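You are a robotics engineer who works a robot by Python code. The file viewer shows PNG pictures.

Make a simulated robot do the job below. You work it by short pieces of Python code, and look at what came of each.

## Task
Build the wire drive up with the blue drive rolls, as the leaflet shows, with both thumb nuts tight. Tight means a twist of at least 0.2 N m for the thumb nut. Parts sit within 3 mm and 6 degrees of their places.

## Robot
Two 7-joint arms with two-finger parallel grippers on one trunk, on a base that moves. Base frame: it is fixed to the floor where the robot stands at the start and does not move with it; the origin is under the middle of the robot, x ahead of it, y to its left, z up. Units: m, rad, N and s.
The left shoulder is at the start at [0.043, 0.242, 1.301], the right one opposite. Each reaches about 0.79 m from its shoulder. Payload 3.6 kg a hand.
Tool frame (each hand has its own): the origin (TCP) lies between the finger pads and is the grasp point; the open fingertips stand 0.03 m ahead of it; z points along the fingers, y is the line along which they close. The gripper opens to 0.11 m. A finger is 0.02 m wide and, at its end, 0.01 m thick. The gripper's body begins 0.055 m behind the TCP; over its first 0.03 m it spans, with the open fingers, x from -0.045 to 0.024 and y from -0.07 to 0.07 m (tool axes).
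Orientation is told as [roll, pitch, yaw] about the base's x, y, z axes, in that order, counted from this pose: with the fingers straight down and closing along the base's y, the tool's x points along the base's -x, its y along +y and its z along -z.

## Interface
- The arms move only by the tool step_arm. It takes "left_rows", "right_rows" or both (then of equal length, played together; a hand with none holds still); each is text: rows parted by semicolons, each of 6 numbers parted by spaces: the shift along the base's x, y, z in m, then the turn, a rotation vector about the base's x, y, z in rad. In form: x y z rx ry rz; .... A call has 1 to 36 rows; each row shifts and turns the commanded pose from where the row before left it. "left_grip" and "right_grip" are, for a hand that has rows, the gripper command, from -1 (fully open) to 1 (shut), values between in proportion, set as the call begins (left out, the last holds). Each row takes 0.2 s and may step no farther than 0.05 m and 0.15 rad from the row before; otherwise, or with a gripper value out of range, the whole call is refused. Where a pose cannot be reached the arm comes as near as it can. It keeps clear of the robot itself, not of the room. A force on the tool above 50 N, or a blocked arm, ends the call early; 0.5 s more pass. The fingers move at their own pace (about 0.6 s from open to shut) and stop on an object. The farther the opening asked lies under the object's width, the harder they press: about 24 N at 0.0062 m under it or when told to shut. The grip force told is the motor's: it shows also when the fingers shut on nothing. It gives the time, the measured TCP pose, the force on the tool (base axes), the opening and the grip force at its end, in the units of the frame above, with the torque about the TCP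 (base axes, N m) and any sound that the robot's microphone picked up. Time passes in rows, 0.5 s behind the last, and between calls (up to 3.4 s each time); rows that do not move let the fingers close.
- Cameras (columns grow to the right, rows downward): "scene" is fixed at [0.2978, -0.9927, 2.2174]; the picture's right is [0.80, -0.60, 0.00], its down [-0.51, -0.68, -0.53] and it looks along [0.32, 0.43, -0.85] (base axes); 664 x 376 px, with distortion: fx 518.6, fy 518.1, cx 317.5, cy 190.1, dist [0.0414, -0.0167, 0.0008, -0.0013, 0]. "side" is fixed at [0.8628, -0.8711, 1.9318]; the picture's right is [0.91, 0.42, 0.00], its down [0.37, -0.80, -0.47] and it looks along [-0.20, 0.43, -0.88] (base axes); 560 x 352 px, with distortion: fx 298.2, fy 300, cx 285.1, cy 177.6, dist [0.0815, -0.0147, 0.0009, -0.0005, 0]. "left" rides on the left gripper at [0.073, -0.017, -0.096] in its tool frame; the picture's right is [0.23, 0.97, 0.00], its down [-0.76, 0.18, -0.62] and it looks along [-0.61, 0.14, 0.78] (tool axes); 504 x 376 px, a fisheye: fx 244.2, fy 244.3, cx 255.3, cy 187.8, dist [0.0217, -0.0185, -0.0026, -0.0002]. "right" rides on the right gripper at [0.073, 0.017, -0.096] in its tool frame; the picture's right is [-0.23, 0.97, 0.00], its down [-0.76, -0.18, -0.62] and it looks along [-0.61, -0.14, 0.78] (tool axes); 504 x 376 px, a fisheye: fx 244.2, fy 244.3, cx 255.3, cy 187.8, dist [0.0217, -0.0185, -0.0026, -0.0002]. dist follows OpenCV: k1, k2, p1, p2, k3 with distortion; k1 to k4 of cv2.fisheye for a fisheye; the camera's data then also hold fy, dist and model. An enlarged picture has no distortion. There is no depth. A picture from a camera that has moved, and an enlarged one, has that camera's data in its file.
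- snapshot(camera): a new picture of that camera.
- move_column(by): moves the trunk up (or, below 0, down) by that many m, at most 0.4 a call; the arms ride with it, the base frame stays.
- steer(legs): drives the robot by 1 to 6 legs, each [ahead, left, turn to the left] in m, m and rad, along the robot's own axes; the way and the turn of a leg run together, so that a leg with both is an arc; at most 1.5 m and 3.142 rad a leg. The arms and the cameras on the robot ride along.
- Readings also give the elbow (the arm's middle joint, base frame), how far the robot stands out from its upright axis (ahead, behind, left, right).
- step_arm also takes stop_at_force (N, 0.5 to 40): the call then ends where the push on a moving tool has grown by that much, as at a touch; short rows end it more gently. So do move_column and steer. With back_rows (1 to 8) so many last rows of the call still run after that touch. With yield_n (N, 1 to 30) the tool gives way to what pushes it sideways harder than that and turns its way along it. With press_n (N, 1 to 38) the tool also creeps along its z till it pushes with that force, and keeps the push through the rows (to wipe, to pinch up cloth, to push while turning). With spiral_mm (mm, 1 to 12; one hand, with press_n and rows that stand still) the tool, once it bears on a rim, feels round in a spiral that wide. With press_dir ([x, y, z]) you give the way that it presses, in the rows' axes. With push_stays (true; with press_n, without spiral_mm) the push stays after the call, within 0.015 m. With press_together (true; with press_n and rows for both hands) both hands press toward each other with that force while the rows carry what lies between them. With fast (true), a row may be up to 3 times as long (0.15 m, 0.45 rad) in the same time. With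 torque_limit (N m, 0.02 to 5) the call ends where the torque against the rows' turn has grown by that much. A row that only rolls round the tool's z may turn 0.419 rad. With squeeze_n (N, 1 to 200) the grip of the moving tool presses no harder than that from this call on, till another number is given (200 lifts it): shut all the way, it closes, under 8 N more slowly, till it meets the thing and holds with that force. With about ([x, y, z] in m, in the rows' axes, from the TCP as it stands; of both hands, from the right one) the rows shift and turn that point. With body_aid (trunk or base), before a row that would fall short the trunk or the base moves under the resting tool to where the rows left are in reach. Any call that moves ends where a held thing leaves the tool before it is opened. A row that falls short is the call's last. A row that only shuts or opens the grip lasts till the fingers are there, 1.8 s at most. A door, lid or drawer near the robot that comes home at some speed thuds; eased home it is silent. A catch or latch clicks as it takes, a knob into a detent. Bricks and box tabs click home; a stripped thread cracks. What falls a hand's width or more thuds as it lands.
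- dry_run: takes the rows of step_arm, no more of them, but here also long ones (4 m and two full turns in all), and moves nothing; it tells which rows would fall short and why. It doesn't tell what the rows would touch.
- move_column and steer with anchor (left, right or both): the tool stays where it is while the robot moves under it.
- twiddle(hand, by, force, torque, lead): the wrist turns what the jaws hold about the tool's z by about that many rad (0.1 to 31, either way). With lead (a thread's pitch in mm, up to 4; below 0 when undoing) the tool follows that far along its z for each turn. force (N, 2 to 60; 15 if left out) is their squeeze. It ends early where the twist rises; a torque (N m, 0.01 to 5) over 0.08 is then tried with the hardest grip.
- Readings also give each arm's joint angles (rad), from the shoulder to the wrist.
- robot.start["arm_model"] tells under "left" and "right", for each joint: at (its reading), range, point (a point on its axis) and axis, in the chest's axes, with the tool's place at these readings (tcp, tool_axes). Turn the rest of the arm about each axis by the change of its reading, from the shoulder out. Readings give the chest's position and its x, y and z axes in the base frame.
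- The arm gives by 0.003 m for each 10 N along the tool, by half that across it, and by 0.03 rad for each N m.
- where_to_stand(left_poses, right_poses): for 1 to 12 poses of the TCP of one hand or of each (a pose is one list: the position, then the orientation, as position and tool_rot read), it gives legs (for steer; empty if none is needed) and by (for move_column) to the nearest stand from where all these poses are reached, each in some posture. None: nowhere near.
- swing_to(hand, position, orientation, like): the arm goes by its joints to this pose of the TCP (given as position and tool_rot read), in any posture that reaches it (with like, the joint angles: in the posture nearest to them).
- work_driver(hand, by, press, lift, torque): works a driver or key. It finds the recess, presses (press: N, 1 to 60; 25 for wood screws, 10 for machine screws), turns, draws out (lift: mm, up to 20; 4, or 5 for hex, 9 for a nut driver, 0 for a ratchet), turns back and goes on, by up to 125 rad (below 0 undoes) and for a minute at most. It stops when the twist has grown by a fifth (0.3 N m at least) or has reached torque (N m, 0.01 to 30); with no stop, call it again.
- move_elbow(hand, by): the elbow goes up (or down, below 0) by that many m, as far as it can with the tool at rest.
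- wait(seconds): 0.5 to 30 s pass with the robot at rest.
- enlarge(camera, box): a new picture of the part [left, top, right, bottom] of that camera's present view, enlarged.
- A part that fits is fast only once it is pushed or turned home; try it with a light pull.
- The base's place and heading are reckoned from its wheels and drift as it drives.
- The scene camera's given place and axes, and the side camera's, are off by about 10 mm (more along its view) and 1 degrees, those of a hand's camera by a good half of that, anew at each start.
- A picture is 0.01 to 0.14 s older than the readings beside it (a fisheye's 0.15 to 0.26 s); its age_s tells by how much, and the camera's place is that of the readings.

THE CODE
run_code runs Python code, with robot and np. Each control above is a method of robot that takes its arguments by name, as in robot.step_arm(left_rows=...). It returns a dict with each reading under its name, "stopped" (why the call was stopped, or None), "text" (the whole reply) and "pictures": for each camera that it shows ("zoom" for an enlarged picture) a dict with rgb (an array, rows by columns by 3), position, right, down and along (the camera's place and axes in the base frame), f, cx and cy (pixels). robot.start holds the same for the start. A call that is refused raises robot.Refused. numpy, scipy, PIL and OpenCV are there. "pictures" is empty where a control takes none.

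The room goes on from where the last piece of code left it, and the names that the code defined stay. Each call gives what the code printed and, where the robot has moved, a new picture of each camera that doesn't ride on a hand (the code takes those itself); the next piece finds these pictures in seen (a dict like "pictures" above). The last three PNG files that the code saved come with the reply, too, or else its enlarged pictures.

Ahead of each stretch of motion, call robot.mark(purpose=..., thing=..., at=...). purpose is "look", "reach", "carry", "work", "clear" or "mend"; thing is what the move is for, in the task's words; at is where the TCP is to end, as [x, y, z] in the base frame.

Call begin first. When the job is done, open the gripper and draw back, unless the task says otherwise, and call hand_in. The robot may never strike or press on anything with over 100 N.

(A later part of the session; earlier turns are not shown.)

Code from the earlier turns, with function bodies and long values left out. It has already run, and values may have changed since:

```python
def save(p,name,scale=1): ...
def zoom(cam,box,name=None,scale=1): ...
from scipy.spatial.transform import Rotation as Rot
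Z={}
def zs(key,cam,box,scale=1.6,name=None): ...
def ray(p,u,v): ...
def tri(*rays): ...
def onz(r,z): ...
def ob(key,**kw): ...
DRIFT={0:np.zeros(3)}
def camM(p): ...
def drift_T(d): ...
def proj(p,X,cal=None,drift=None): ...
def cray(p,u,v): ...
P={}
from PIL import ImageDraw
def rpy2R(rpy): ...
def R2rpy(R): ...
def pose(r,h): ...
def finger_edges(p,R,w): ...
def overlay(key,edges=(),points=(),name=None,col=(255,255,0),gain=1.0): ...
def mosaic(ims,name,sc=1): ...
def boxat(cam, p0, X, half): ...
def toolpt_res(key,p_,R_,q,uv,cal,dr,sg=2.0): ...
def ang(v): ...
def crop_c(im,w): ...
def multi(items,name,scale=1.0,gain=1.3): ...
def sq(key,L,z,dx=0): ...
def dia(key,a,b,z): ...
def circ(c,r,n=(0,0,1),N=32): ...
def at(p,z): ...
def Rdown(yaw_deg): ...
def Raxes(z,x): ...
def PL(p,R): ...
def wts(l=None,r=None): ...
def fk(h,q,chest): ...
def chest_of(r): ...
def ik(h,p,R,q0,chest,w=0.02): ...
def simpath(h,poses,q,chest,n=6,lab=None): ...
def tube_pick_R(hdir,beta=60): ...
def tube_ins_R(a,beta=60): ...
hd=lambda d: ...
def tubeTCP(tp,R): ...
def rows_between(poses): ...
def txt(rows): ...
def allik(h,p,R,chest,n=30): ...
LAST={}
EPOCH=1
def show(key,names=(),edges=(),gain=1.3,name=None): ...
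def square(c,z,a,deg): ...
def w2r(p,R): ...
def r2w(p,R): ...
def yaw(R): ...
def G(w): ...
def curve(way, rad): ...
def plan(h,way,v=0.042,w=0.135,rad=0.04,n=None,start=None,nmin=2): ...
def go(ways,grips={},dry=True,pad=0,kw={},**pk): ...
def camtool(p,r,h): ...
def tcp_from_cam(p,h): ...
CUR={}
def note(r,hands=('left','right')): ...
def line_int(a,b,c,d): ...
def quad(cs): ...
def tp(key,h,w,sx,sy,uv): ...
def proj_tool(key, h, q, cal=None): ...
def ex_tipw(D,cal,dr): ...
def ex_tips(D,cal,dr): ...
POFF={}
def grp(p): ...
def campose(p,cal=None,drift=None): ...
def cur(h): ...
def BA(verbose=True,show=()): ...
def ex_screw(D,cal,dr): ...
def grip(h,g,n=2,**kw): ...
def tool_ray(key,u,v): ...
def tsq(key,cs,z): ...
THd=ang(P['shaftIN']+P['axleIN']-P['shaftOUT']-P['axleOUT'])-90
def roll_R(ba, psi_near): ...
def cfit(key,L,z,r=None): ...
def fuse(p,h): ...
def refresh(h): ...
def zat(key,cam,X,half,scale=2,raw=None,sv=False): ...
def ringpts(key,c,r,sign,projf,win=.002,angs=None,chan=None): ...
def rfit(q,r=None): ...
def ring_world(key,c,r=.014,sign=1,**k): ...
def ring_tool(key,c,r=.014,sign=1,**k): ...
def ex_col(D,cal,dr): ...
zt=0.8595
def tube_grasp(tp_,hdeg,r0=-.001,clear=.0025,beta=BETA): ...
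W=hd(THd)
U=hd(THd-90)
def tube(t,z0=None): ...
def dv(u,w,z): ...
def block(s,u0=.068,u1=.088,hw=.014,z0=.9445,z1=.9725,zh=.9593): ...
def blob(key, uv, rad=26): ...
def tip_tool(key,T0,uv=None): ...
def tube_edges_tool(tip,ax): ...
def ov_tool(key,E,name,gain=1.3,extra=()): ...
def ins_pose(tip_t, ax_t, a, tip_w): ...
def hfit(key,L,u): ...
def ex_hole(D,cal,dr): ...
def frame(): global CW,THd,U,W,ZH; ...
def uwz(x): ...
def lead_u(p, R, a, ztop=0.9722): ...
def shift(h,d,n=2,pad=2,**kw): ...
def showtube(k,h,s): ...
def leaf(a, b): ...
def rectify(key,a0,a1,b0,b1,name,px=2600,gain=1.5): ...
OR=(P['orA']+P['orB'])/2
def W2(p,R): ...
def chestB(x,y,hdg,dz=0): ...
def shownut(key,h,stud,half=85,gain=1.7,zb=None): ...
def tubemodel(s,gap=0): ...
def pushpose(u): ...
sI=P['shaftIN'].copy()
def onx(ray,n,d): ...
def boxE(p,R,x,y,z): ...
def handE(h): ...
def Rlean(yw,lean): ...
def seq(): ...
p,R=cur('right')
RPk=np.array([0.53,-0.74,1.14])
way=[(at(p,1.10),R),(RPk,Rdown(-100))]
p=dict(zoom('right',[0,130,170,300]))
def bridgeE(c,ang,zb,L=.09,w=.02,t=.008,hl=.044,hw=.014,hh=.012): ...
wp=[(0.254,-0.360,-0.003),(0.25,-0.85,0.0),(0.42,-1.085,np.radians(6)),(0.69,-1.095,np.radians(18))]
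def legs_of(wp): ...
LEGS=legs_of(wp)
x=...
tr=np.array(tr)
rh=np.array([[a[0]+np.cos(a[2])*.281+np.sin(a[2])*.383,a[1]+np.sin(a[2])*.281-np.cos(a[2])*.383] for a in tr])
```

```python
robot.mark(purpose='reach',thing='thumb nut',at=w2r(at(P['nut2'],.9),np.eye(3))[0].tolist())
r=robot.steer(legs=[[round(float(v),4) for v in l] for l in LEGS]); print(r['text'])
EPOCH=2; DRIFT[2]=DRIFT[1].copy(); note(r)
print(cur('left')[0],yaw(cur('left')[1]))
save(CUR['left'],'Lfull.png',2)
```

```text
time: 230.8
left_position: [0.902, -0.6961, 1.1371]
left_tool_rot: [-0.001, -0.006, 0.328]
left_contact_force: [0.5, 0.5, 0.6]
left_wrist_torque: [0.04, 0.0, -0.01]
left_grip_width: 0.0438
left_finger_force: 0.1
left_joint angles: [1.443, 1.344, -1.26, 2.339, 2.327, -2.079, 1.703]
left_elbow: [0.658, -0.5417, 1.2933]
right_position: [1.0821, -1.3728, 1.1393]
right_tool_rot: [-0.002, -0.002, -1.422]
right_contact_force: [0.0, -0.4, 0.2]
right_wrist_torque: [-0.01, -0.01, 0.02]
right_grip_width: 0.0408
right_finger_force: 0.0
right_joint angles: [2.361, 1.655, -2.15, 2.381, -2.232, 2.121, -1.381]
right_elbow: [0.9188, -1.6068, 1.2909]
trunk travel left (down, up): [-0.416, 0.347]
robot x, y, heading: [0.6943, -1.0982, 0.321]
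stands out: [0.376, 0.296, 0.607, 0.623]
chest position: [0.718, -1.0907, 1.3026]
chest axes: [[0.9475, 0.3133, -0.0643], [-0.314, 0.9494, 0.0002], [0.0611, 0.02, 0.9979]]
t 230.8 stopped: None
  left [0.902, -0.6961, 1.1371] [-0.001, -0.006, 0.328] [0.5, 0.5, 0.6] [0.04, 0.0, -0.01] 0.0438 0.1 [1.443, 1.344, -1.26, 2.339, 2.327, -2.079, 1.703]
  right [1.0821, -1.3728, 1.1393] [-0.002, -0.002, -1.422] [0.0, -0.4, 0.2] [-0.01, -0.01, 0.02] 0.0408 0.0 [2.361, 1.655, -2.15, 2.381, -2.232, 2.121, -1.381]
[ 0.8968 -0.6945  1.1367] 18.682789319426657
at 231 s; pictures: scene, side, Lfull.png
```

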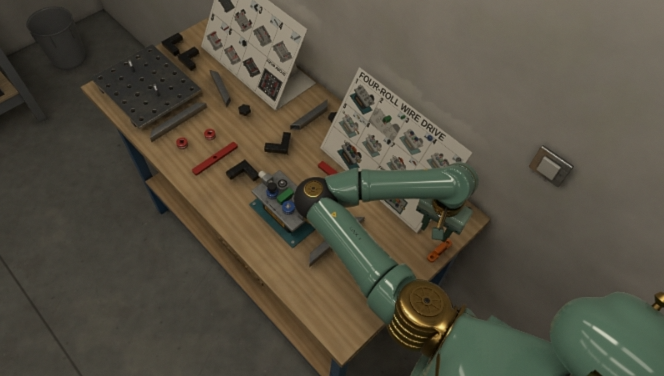

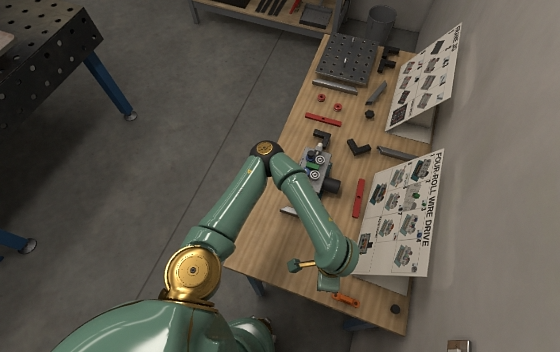

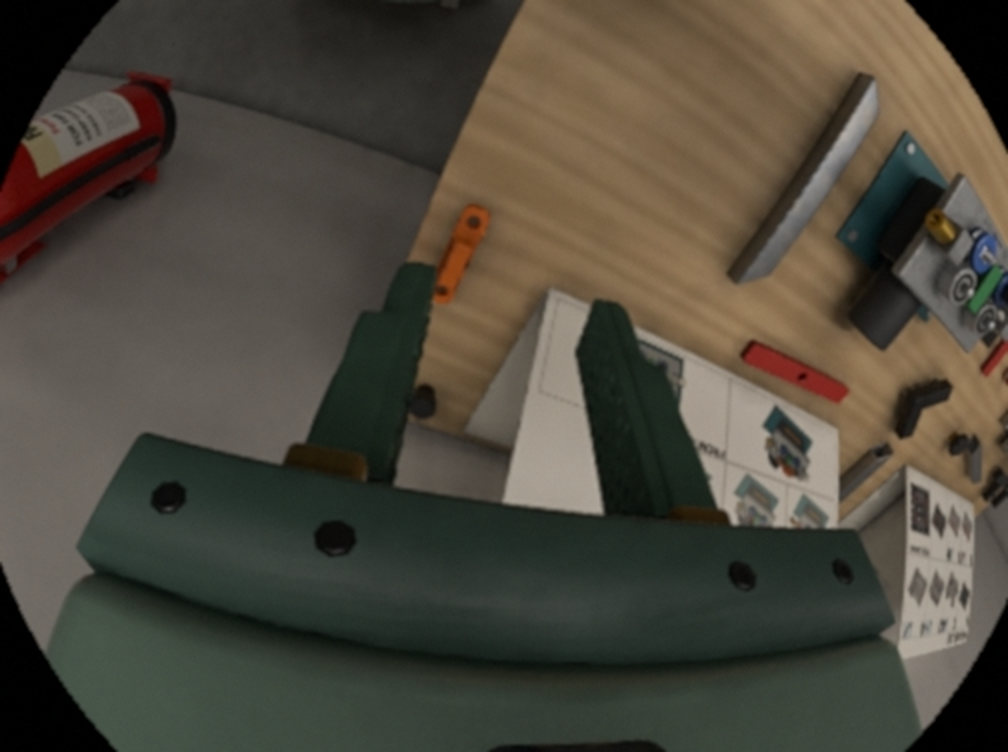

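```python
zat('L60','left',OR,35); show('L60',['orA','orB'],gain=1.6)
zat('L61','left',P['nut2'],28); show('L61',['nut2','tBR'],circ(P['nut2'],.012),gain=2.0)
zat('L62','left',P['boltOUTB']*.5+P['boltOUTF']*.5,45); show('L62',['boltOUTB','boltOUTF','axleOUT','shaftOUT','axleIN'],gain=1.6)
```

```text
L60 {'orA': (639, 280), 'orB': (420, 762)}
L61 {'nut2': (532, 498), 'tBR': (28, 415)}
L62 {'boltOUTB': (202, 756), 'boltOUTF': (508, 456), 'axleOUT': (695, 861), 'shaftOUT': (865, 744), 'axleIN': (811, 948)}
at 231 s; pictures: L60.png, L61.png, L62.png
```

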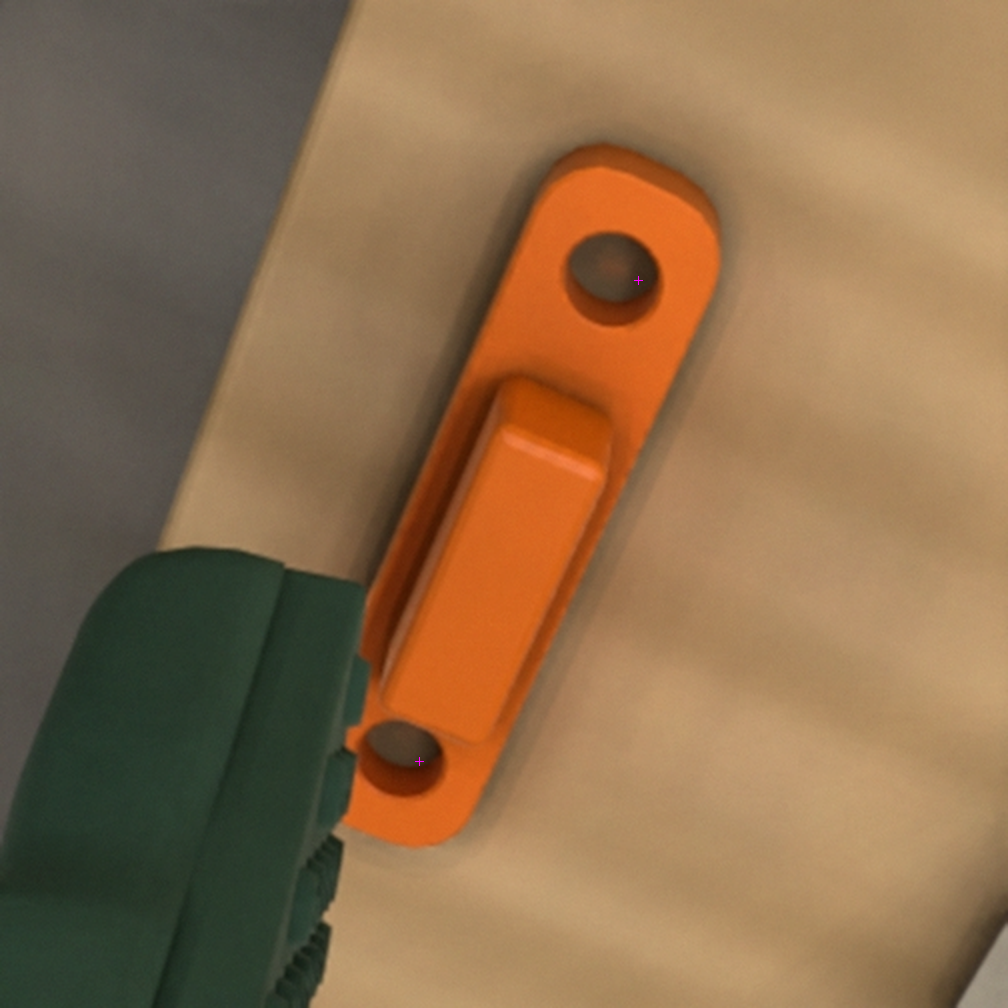

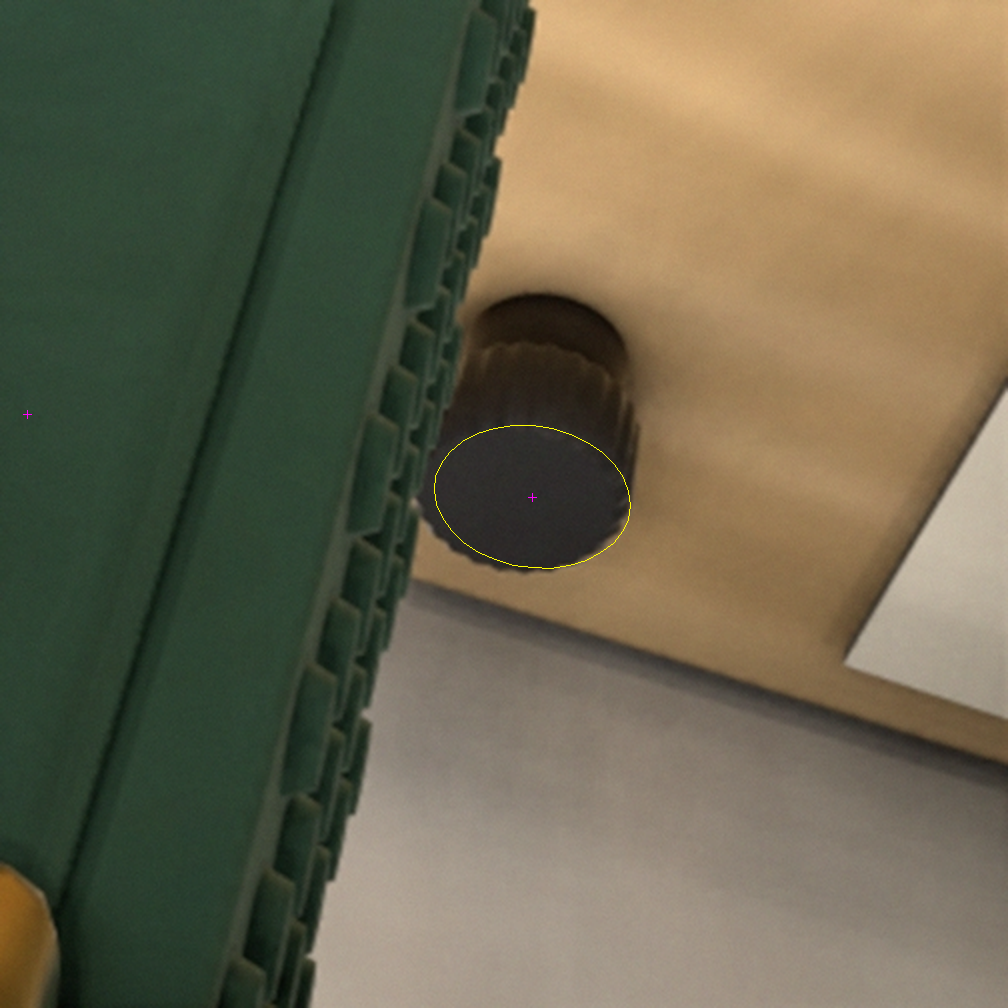

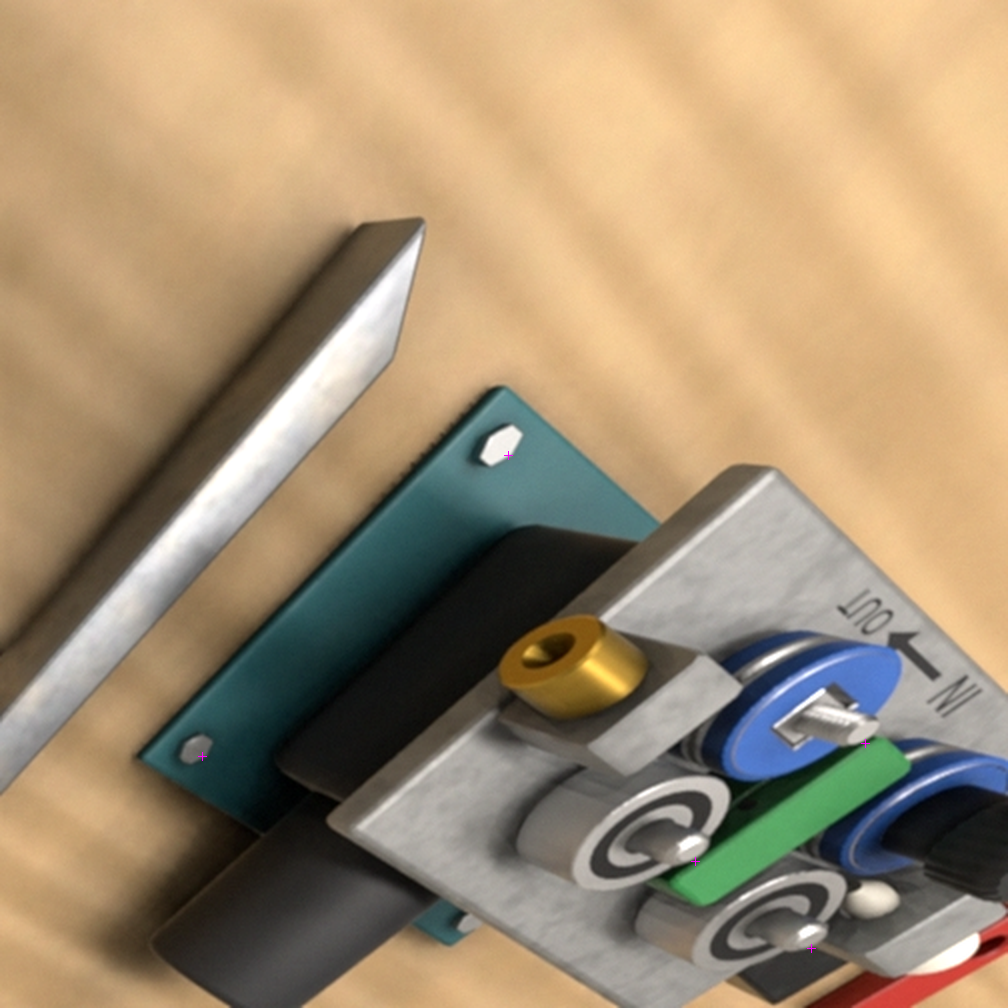

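```python
ob('L60',orA=(612,278),orB=(402,757)); ob('L61',nut2=(521,501)); ob('L62',boltOUTB=(197,750),boltOUTF=(502,446),axleOUT=(693,850),shaftOUT=(866,733),axleIN=(813,938))
BA(2,show=['orA','orB','nut2','shaftOUT']); frame()
c=onz(cray(Z['L61'],844,663),zt+.002); print('stand back corner',c,(c-P['nut2'])@W,(c-P['nut2'])@U)
for uv in [(420,582),(1000,760)]: c=onz(cray(Z['L61'],*uv),zt); print('table back edge',(c-P['nut2'])@W)
for n in ('lfFR','lfTR'): print(n,(P[n]-P['nut2'])@W,(P[n]-P['nut2'])@U)
def handpts(p,R,h='left',wd=.044):
    s=1 if h=='right' else -1; Q=[]
    for x,y,z in [((-.024,.024),(-.055,.055),(-.10,-.055)),((-.045,-.024),(-.02,.02),(-.11,-.055)),((-.012,.012),(-wd/2-.017,wd/2+.017),(-.055,.015)),((-.01,.01),(-wd/2-.01,wd/2+.01),(0,.03)),((.065,.105),(s*.002,s*.04),(-.128,-.088))]:
        Q+=[[a,b,d] for a in x for b in y for d in z]
    Q+=[[r_*np.cos(t),r_*np.sin(t),z] for r_,z in((.037,-.11),(.06,-.17),(.06,-.23)) for t in np.linspace(0,6.28,16)]
    return p+np.array(Q)@R.T
n2=P['nut2']
for ln in(15,20,25):
    Rn=Rlean(THd+45,ln); g=at(n2,zt+.0195)-.021*Rn[:,2]; H=handpts(g,Rn)-n2
    print(ln,'TCP',g,'max W',(H@W).max().round(4),'min U',(H@U).min().round(4),'min z over table',(H[:,2].min()+n2[2]-zt).round(4))
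```

```text
res R16 bear2b [3.3 0.8]
cost 126.7 717 drift [array([-0.0034,  0.0019, -0.0031]), array([-0.0019,  0.0062, -0.0099])]
nut2 [ 1.1462 -0.6358  0.8866] [1.1 1.  0.6]
orA [ 0.963  -0.6812  0.868 ] [0.9 0.9 0.8]
orB [ 1.0309 -0.6744  0.8677] [1.  1.  0.8]
shaftOUT [ 0.6992 -0.3488  0.9775] [0.6 0.8 0.4]
stand back corner [ 1.1741 -0.5779  0.8615] 0.03406743871217977 -0.054473596869999946
table back edge 0.04551746408462433
table back edge 0.04485437092644016
lfFR -0.15872080923881135 -0.05712551818892639
lfTR -0.005288215569133554 -0.05650832251528522
15 TCP [ 1.1428 -0.6401  0.8993] max W 0.0414 min U -0.0414 min z over table 0.0082
20 TCP [ 1.1418 -0.6414  0.8987] max W 0.0365 min U -0.0365 min z over table 0.0076
25 TCP [ 1.1407 -0.6427  0.898 ] max W 0.0335 min U -0.0335 min z over table 0.0071
at 231 s; pictures: none, as the robot has not moved
```

```python
Rn=Rlean(THd+45,20); n2=P['nut2']; g=at(n2,zt+.0195)-.021*Rn[:,2]
way=[(g-.12*Rn[:,2]+[-.01,-.005,0],Rlean(THd+42,19)),(g-.045*Rn[:,2],Rn)]
pts_,mix=curve([cur('left')]+way,.05)
print('max W',max(((handpts(*a)-n2)@W).max() for a in pts_),'min U near stand',min(np.min([(q-n2)@U for q in handpts(*a) if (q-n2)@W>-.16+ (q[2]-.87)*.6-.02] or [1]) for a in pts_))
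simpath('left',[w2r(*a) for a in way+[(g,Rn)]],np.array(LAST['left_joint angles']),chest_of(LAST))
robot.mark(purpose='reach',thing='thumb nut',at=w2r(g,np.eye(3))[0].tolist())
r=go({'left':way},v=.035,rad=.05)
zat('L63','left',n2,70); show('L63',['nut2'],circ(n2,.012),gain=2.0)
zat('S63','side',n2+[-.03,-.02,.1],45); show('S63',[],handE('left'),gain=1.3)
```

```text
max W 0.02557476927018337 min U near stand -0.025574769270183307
0 [ 1.22  0.77 -1.35  1.68  1.5  -1.79  2.  ] err 0.0000 0.000 elbow [ 0.81 -0.6   1.21]
1 [ 1.13  0.67 -1.36  1.4   1.32 -1.57  1.85] err 0.0000 0.000 elbow [ 0.83 -0.62  1.18]
2 [ 1.08  0.6  -1.37  1.22  1.24 -1.42  1.73] err 0.0000 0.000 elbow [ 0.84 -0.64  1.16]
t 233.6 stopped: None
  left [1.1365, -0.655, 0.9414] [-0.002, -0.349, 0.9] [0.0, 0.2, 0.3] [0.01, 0.01, -0.05] 0.0438 0.1 [1.121, 0.668, -1.346, 1.408, 1.312, -1.578, 1.845]
  + left joints allow a turn about the tool's z of [4.887, -1.222]
   left rows 12 err mm [-1.2  0.3  1.2] deg [-0.11 -0.11 -0.25]
L63 {'nut2': (511, 546)}
S63 {}
at 234 s; pictures: scene, side, L63.png, S63.png
```

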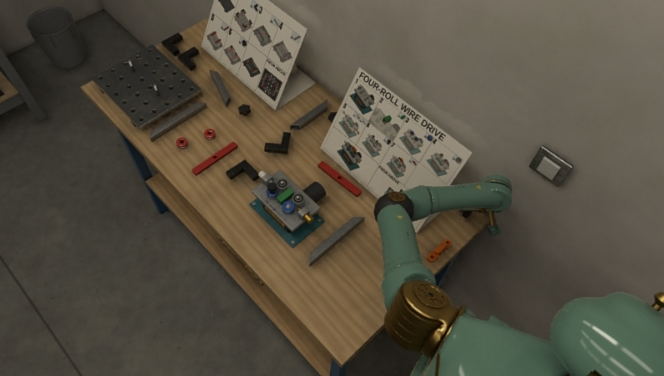

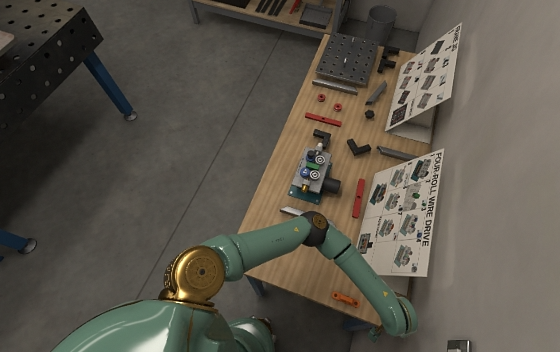

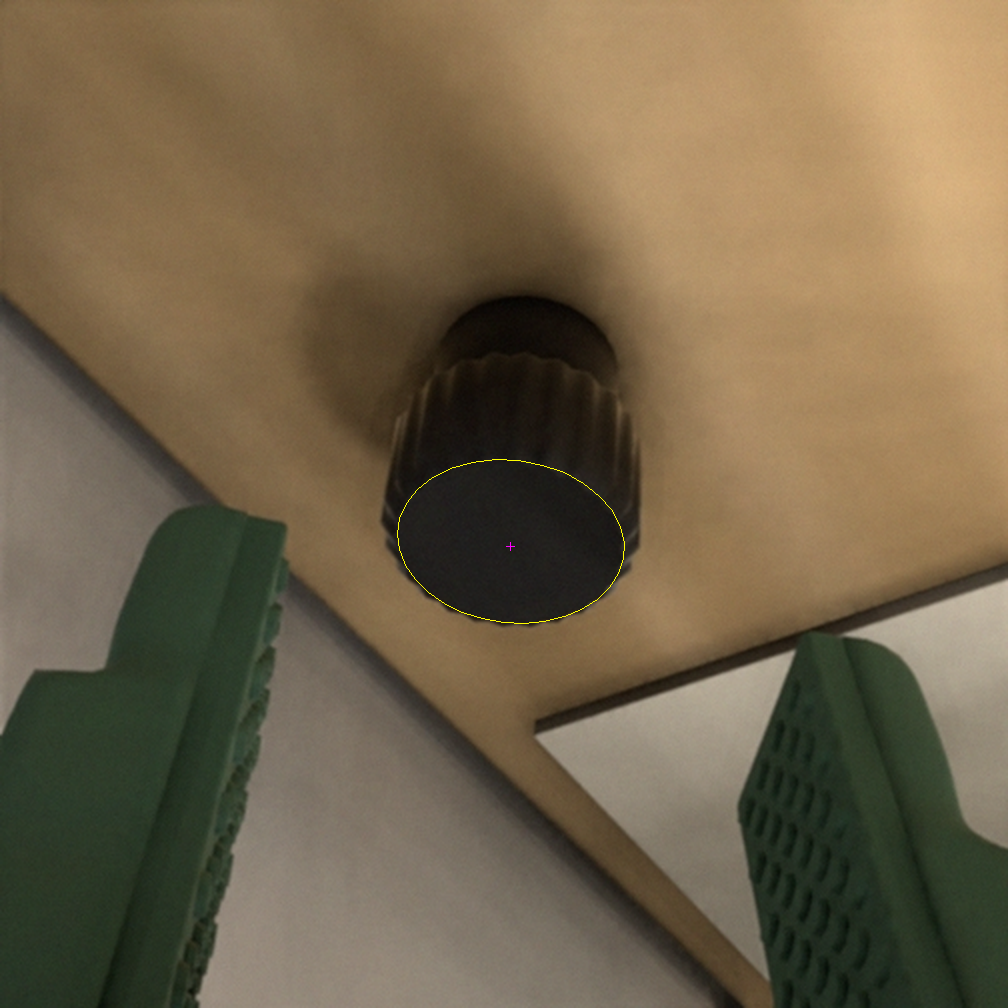

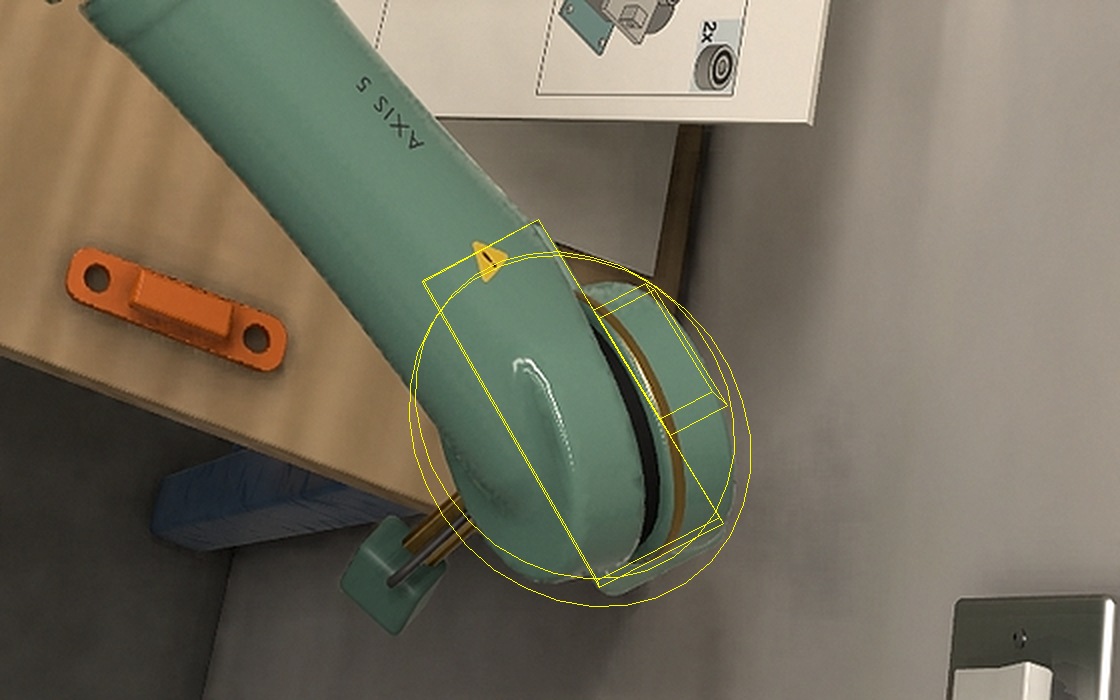

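```python
ob('L63',nut2=(511,545)); BA(0); n2=P['nut2']; g=at(n2,zt+.0195)-.021*Rn[:,2]
r=go({'left':[(g,Rn)]},v=.012,kw=dict(stop_at_force=5))
zat('L64','left',at(n2,.878),75); show('L64',['nut2'],circ(n2,.012)+circ(at(n2,zt),.0098),gain=2.0)
p,R=cur('left'); print(p,'nut knurl mid in tool',R.T@(at(n2,zt+.0195)-p))
```

```text
t 236.1 stopped: None
  left [1.148, -0.6453, 0.8976] [-0.002, -0.352, 0.906] [-0.2, -0.5, -1.0] [-0.04, -0.05, -0.02] 0.0438 0.0 [1.07, 0.59, -1.347, 1.215, 1.225, -1.431, 1.73]
  + left joints allow a turn about the tool's z of [4.712, -1.396]
   left rows 6 err mm [ 0.6 -1.3 -0.4] deg [-0.06  0.03  0.11]
L64 {'nut2': (497, 604)}
[ 1.1424 -0.6427  0.8983] nut knurl mid in tool [-0.0007  0.0013  0.0208]
at 236 s; pictures: scene, side, L64.png
```

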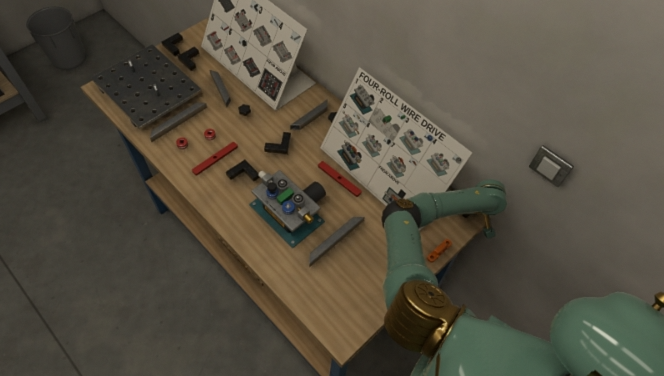

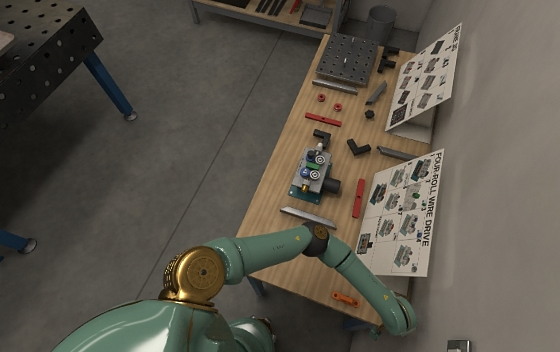

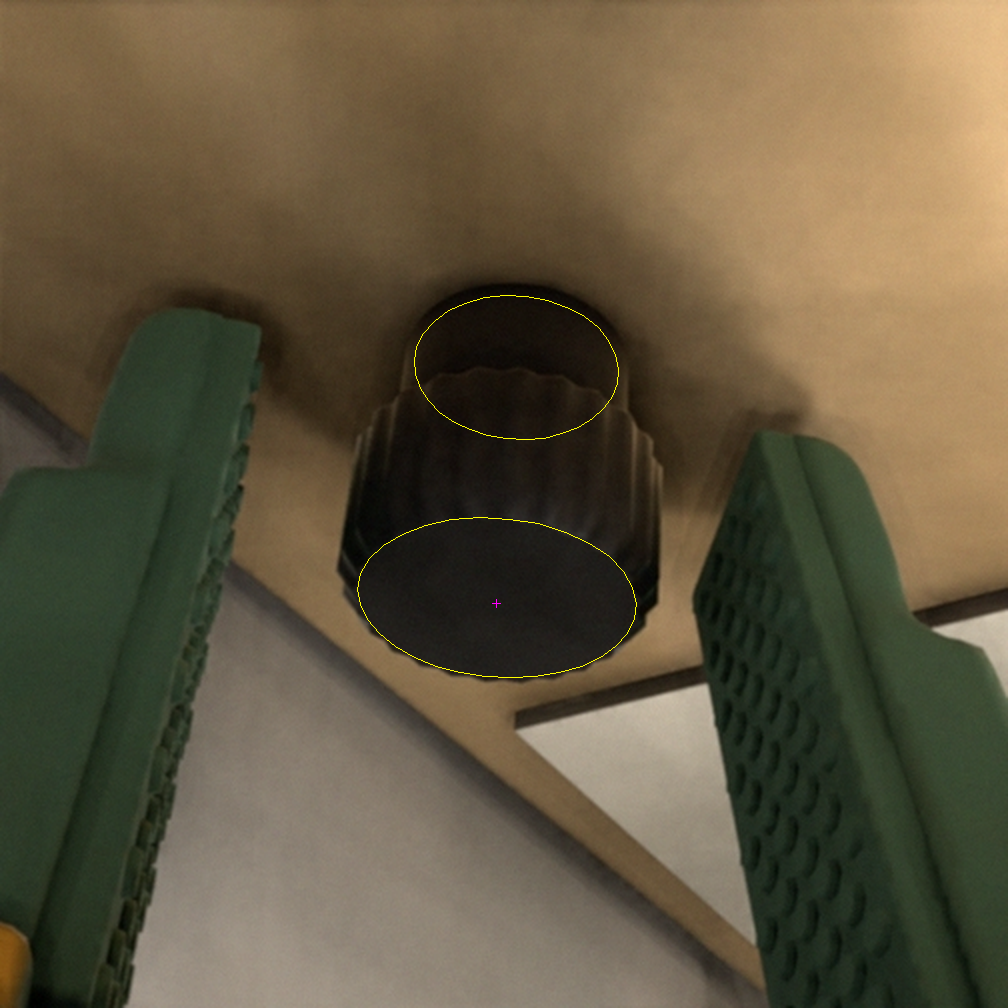

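```python
ob('L64',nut2=(497,603)); BA(0); n2=P['nut2']; p,R=cur('left')
NBt=R.T@(at(n2,n2[2]-.027)-p); NAx=R.T@np.array([0,0,1.]); print(NBt,NAx); NBt[1]=0; NAx[1]=0
def nutE(b,a): return circ(b,.0098,a)+circ(b+.001*a,.0107,a)+circ(b+.027*a,.012,a)+circ(b+.0125*a,.014,a)
def toolov(key,h,E,im=None,gain=2.0,col=(0,255,255)):
    im=im or overlay(key,gain=gain); d=ImageDraw.Draw(im)
    for a,b in E: d.line([tuple(proj_tool(key,h,a)),tuple(proj_tool(key,h,b))],fill=col)
    im.save(key+'.png'); return im
grip('left',1,n=2)
zat('L65','left',at(n2,.878),75); toolov('L65','left',nutE(NBt,NAx))
```

```text
[0.006  0.0013 0.0391] [-0.3409 -0.0003 -0.9401]
t 237.6 stopped: None
  left [1.148, -0.6454, 0.8979] [0.001, -0.351, 0.907] [-0.8, -0.3, 1.4] [0.06, 0.01, 0.0] 0.0258 24.0 [1.07, 0.588, -1.347, 1.213, 1.227, -1.436, 1.731]
  + left_mean force [-0.12, 0.14, 1.0]
  + right_mean force [-0.02, 0.06, -0.29]
  + left joints allow a turn about the tool's z of [4.712, -1.396]
at 238 s; pictures: scene, side, L65.png
```

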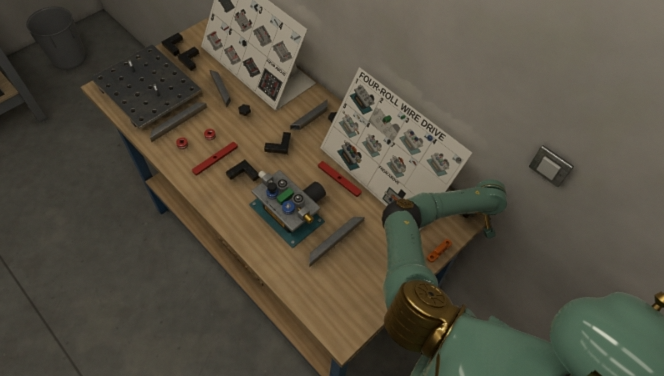

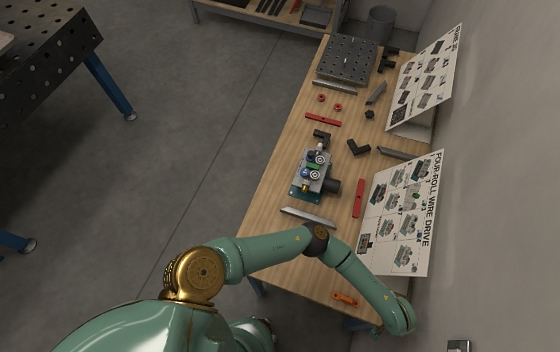

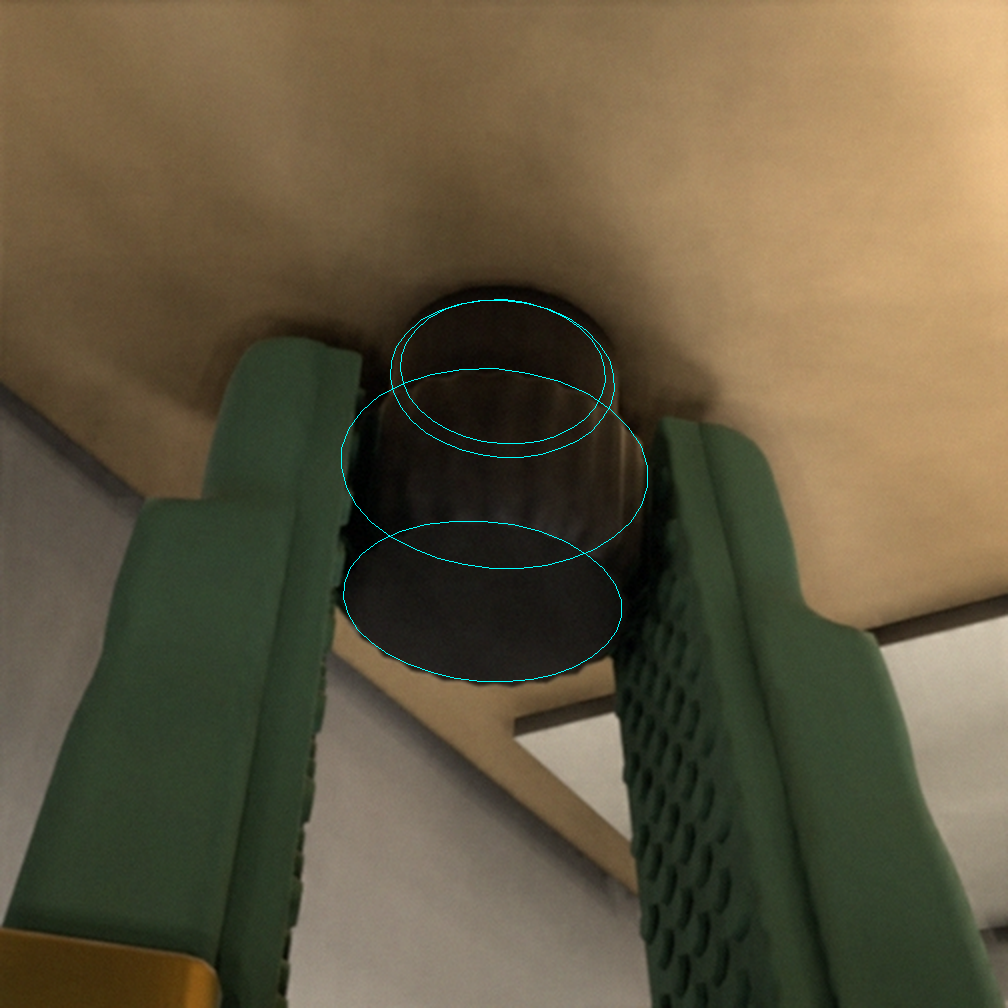

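```python
p,R=cur('left'); sO=P['shaftOUT'].copy()
def Rupright(R0,a):
    v=R0@a; ax=np.cross(v,[0,0,1.]); return Rot.from_rotvec(ax/max(np.linalg.norm(ax),1e-9)*np.arcsin(np.linalg.norm(ax))).as_matrix()@R0
Rs=Rupright(Rlean(60,20),NAx/np.linalg.norm(NAx))
def tcp_for(b,R_): return b-R_@NBt
hov=tcp_for(at(sO,sO[2]+.014),Rs)
way=[(p-.06*R[:,2],R),(np.array([1.04,-.68,1.03]),R),(np.array([.88,-.60,1.065]),Rlean(55,20)),(hov+[0,0,.028],Rs),(hov,Rs)]
pts_,mix=curve([cur('left')]+way,.07)
Hs=np.concatenate([handpts(*a,wd=.028) for a in pts_])
near=Hs[(Hs@W>P['lfFR']@W+(Hs[:,2]-.87)*.6-.025)&(Hs[:,2]<1.15)]
print('max W',((Hs-n2)@W).max(),'min U near stand',((near-n2)@U).min())
robot.mark(purpose='carry',thing='thumb nut',at=w2r(tcp_for(at(sO,.971),Rs),np.eye(3))[0].tolist())
if ((near-n2)@U).min()>-.042: r=go({'left':way},v=.034,rad=.07)
zat('L66','left',at(sO,.985),85); im=show('L66',['shaftOUT','axleOUT','axleIN'],circ(sO,.003)+circ(P['axleOUT'],.003)+circ(at(P['shaftIN'],.993),.012),gain=1.6); toolov('L66','left',nutE(NBt,NAx),im)
```

```text
max W 0.03721319336952436 min U near stand -0.034911627690078516
t 242.6 stopped: None
  left [0.6986, -0.3612, 1.0288] [-0.001, -0.354, 1.055] [-0.3, 0.2, -0.3] [0.01, -0.01, -0.01] 0.0258 24.0 [1.194, 1.977, -1.646, 1.672, 1.747, -0.883, 0.744]
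  + left joints allow a turn about the tool's z of [3.665, -2.269]
   left rows 23 err mm [ 0.7  0.9 -0.8] deg [ 0.29 -0.16 -0.02]
L66 {'shaftOUT': (506, 517), 'axleOUT': (250, 589), 'axleIN': (463, 849)}
at 243 s; pictures: scene, side, L66.png
```

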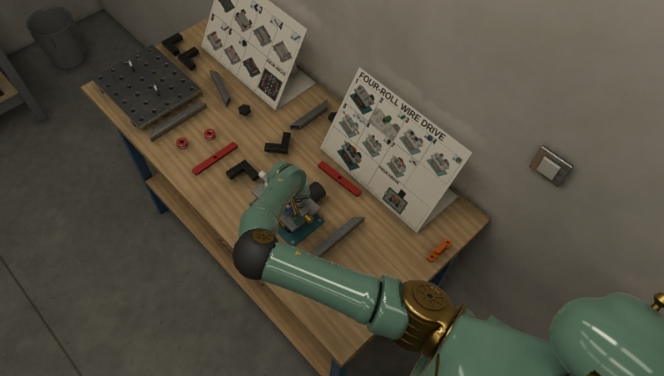

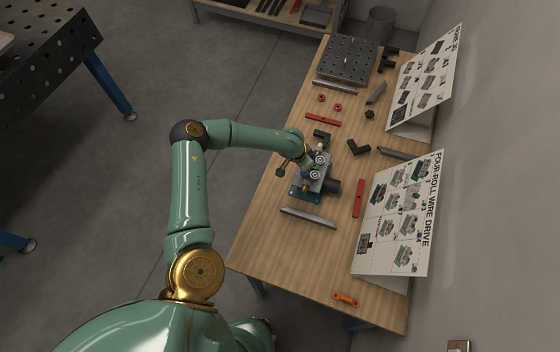

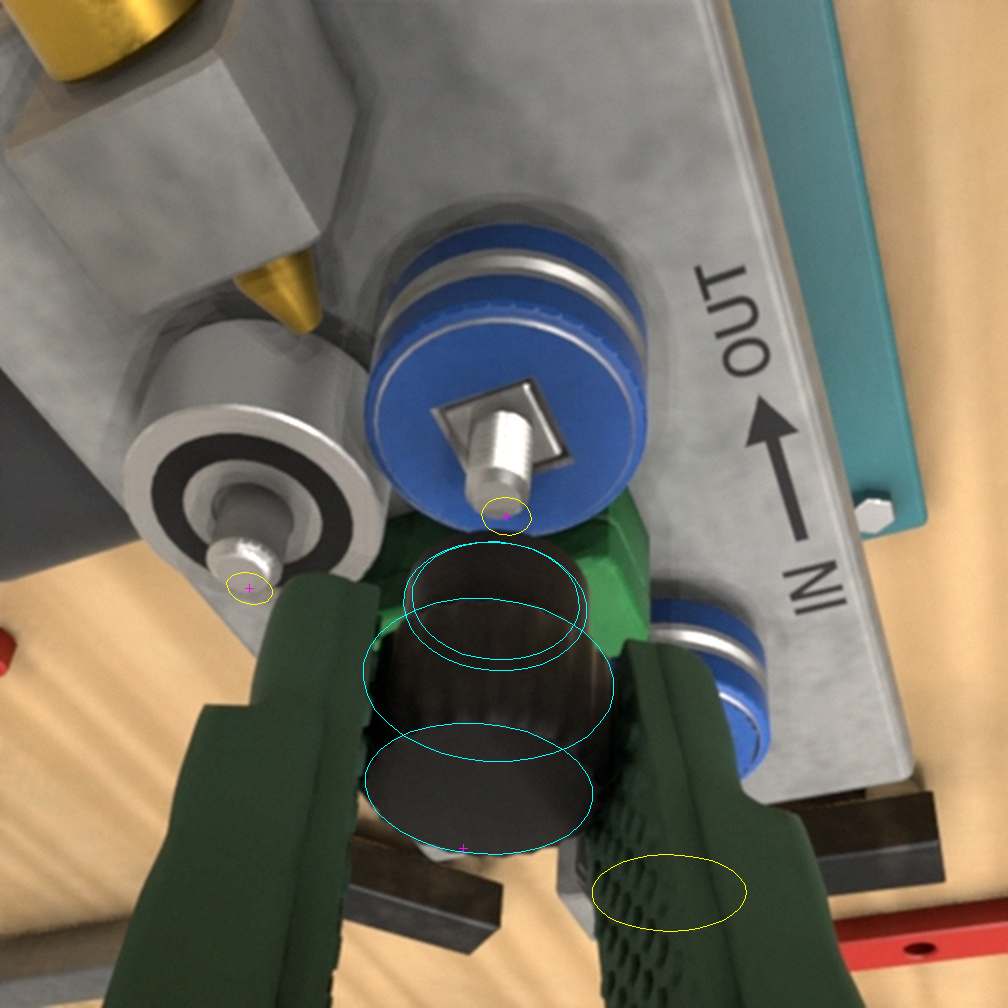

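```python
zat('L67','left',(sO+P['axleOUT'])/2-[0,0,.003],48); show('L67',['shaftOUT','axleOUT'],circ(sO,.003)+circ(P['axleOUT'],.003),gain=1.5)
zat('L68','left',P['boltINF'],70); show('L68',['boltINF','c_IN_F','redhole2'],gain=1.3)
zat('S66','side',at(sO,.99),13); p,R=cur('left'); show('S66',['shaftOUT','axleOUT'],nutE(p+R@NBt,R@NAx),gain=1.6)
print({n:np.round(proj(Z['L66'],P[n])) for n in ('boltINF','c_IN_F','redhole2','sqO2','sqO3','boltOUTF','c_OUT_F')})
```

```text
L67 {'shaftOUT': (776, 512), 'axleOUT': (295, 647)}
L68 {'boltINF': (420, 585), 'c_IN_F': (465, 879), 'redhole2': (470, 1066)}
S66 {'shaftOUT': (569, 404), 'axleOUT': (830, 484)}
{'boltINF': array([875., 525.]), 'c_IN_F': array([916., 787.]), 'redhole2': array([920., 954.]), 'sqO2': array([546., 403.]), 'sqO3': array([464., 427.]), 'boltOUTF': array([ 643., -487.]), 'c_OUT_F': array([ 647., -279.])}
at 243 s; pictures: L67.png, L68.png, S66.png
```

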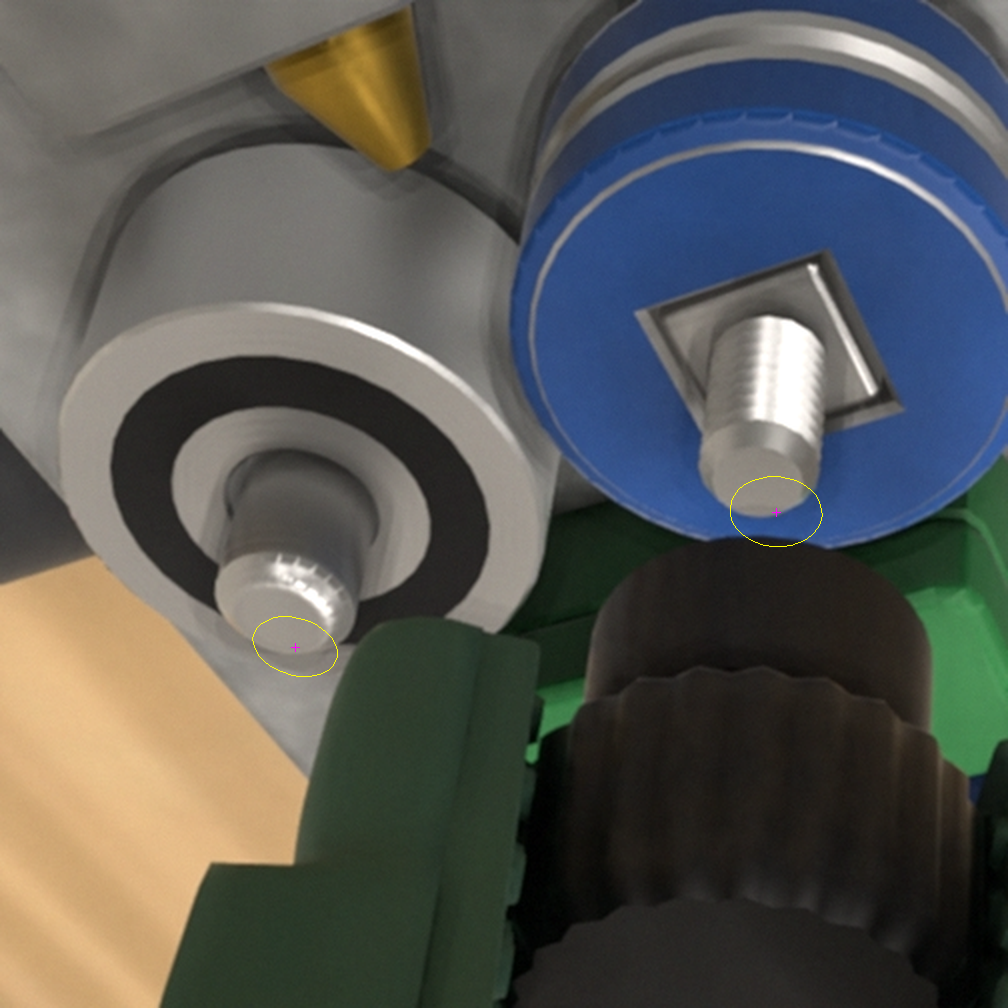

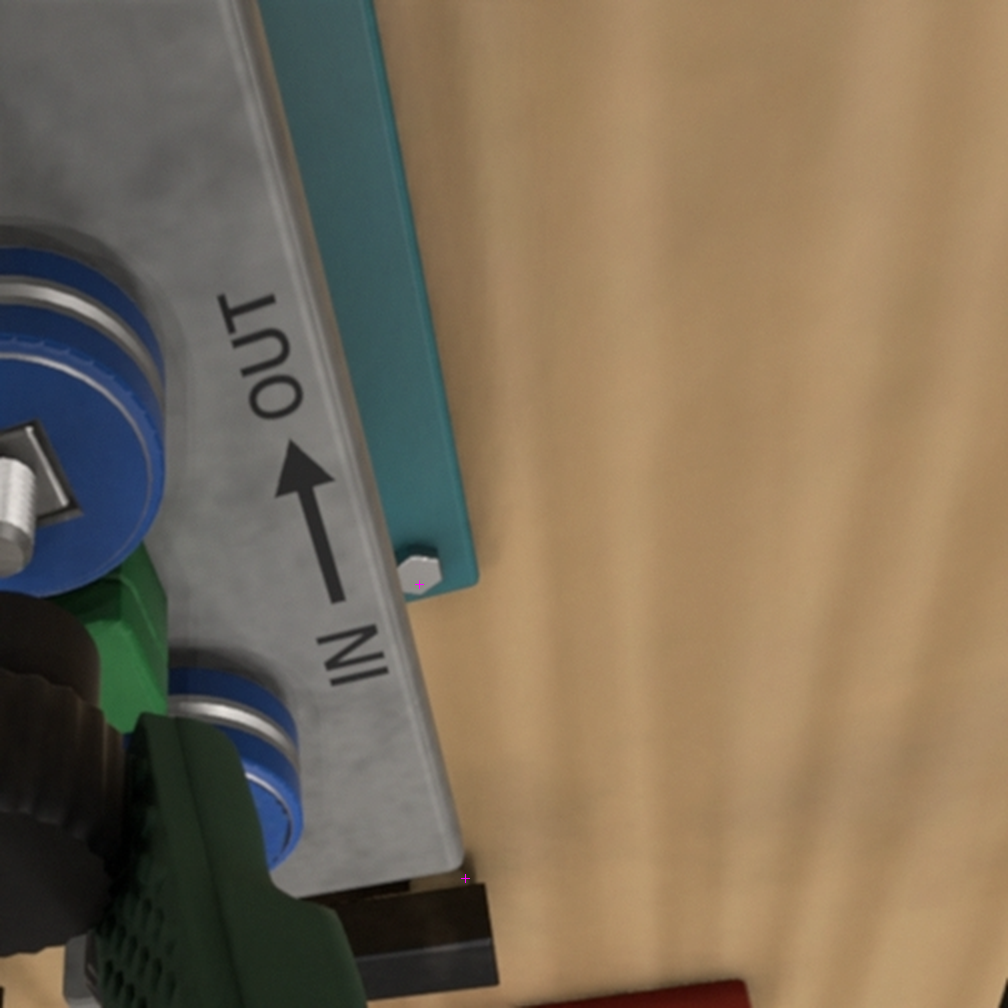

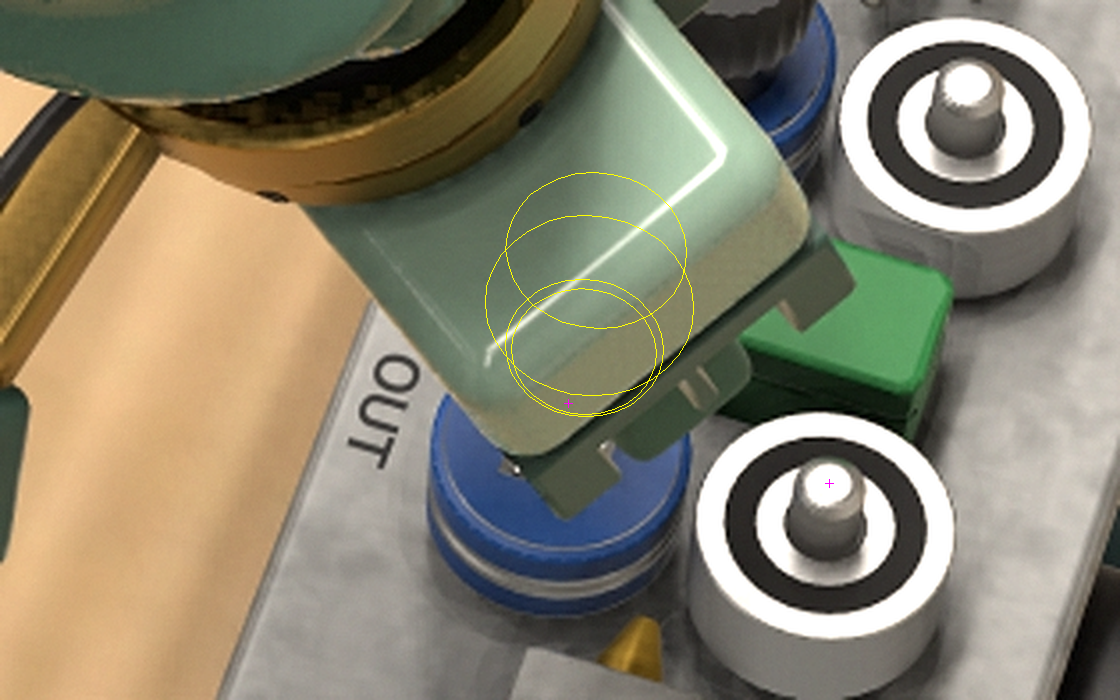

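```python
ob('L67',shaftOUT=(758,484),axleOUT=(279,622)); ob('L68',boltINF=(419,575),c_IN_F=(462,868)); ob('L66',redhole2=(919,949))
BA(2,show=['shaftOUT']); frame(); sO=P['shaftOUT'].copy()
p,R=cur('left'); print('POFF',POFF.get(('left',)+tuple(np.round(CUR['left']['position'],4))))
print('nut bottom - stud',(p+R@NBt-sO)*1000,'axis',R@NAx)
im=show('L67',['shaftOUT','axleOUT'],circ(sO,.003)+circ(P['axleOUT'],.003)+circ(at(sO,.966),.015)+circ(at(P['axleOUT'],.966),.0125),gain=1.8)
toolov('L67','left',circ(NBt,.0109,NAx)+circ(NBt+.012*NAx,.014,NAx)+circ(NBt+.027*NAx,.012,NAx),im)
```

```text
res R16 bear2b [3.2 0.9]
cost 129.4 740 drift [array([-0.0036,  0.002 , -0.003 ]), array([-0.002 ,  0.0072, -0.0104])]
shaftOUT [ 0.6991 -0.3487  0.9775] [0.6 0.8 0.4]
POFF [-0.0004  0.0011  0.0007]
nut bottom - stud [ 0.2743  3.0187 13.8921] axis [-0.0028 -0.0051  1.    ]
L67 {'shaftOUT': (760, 484), 'axleOUT': (279, 622)}
at 243 s; pictures: L67.png
```

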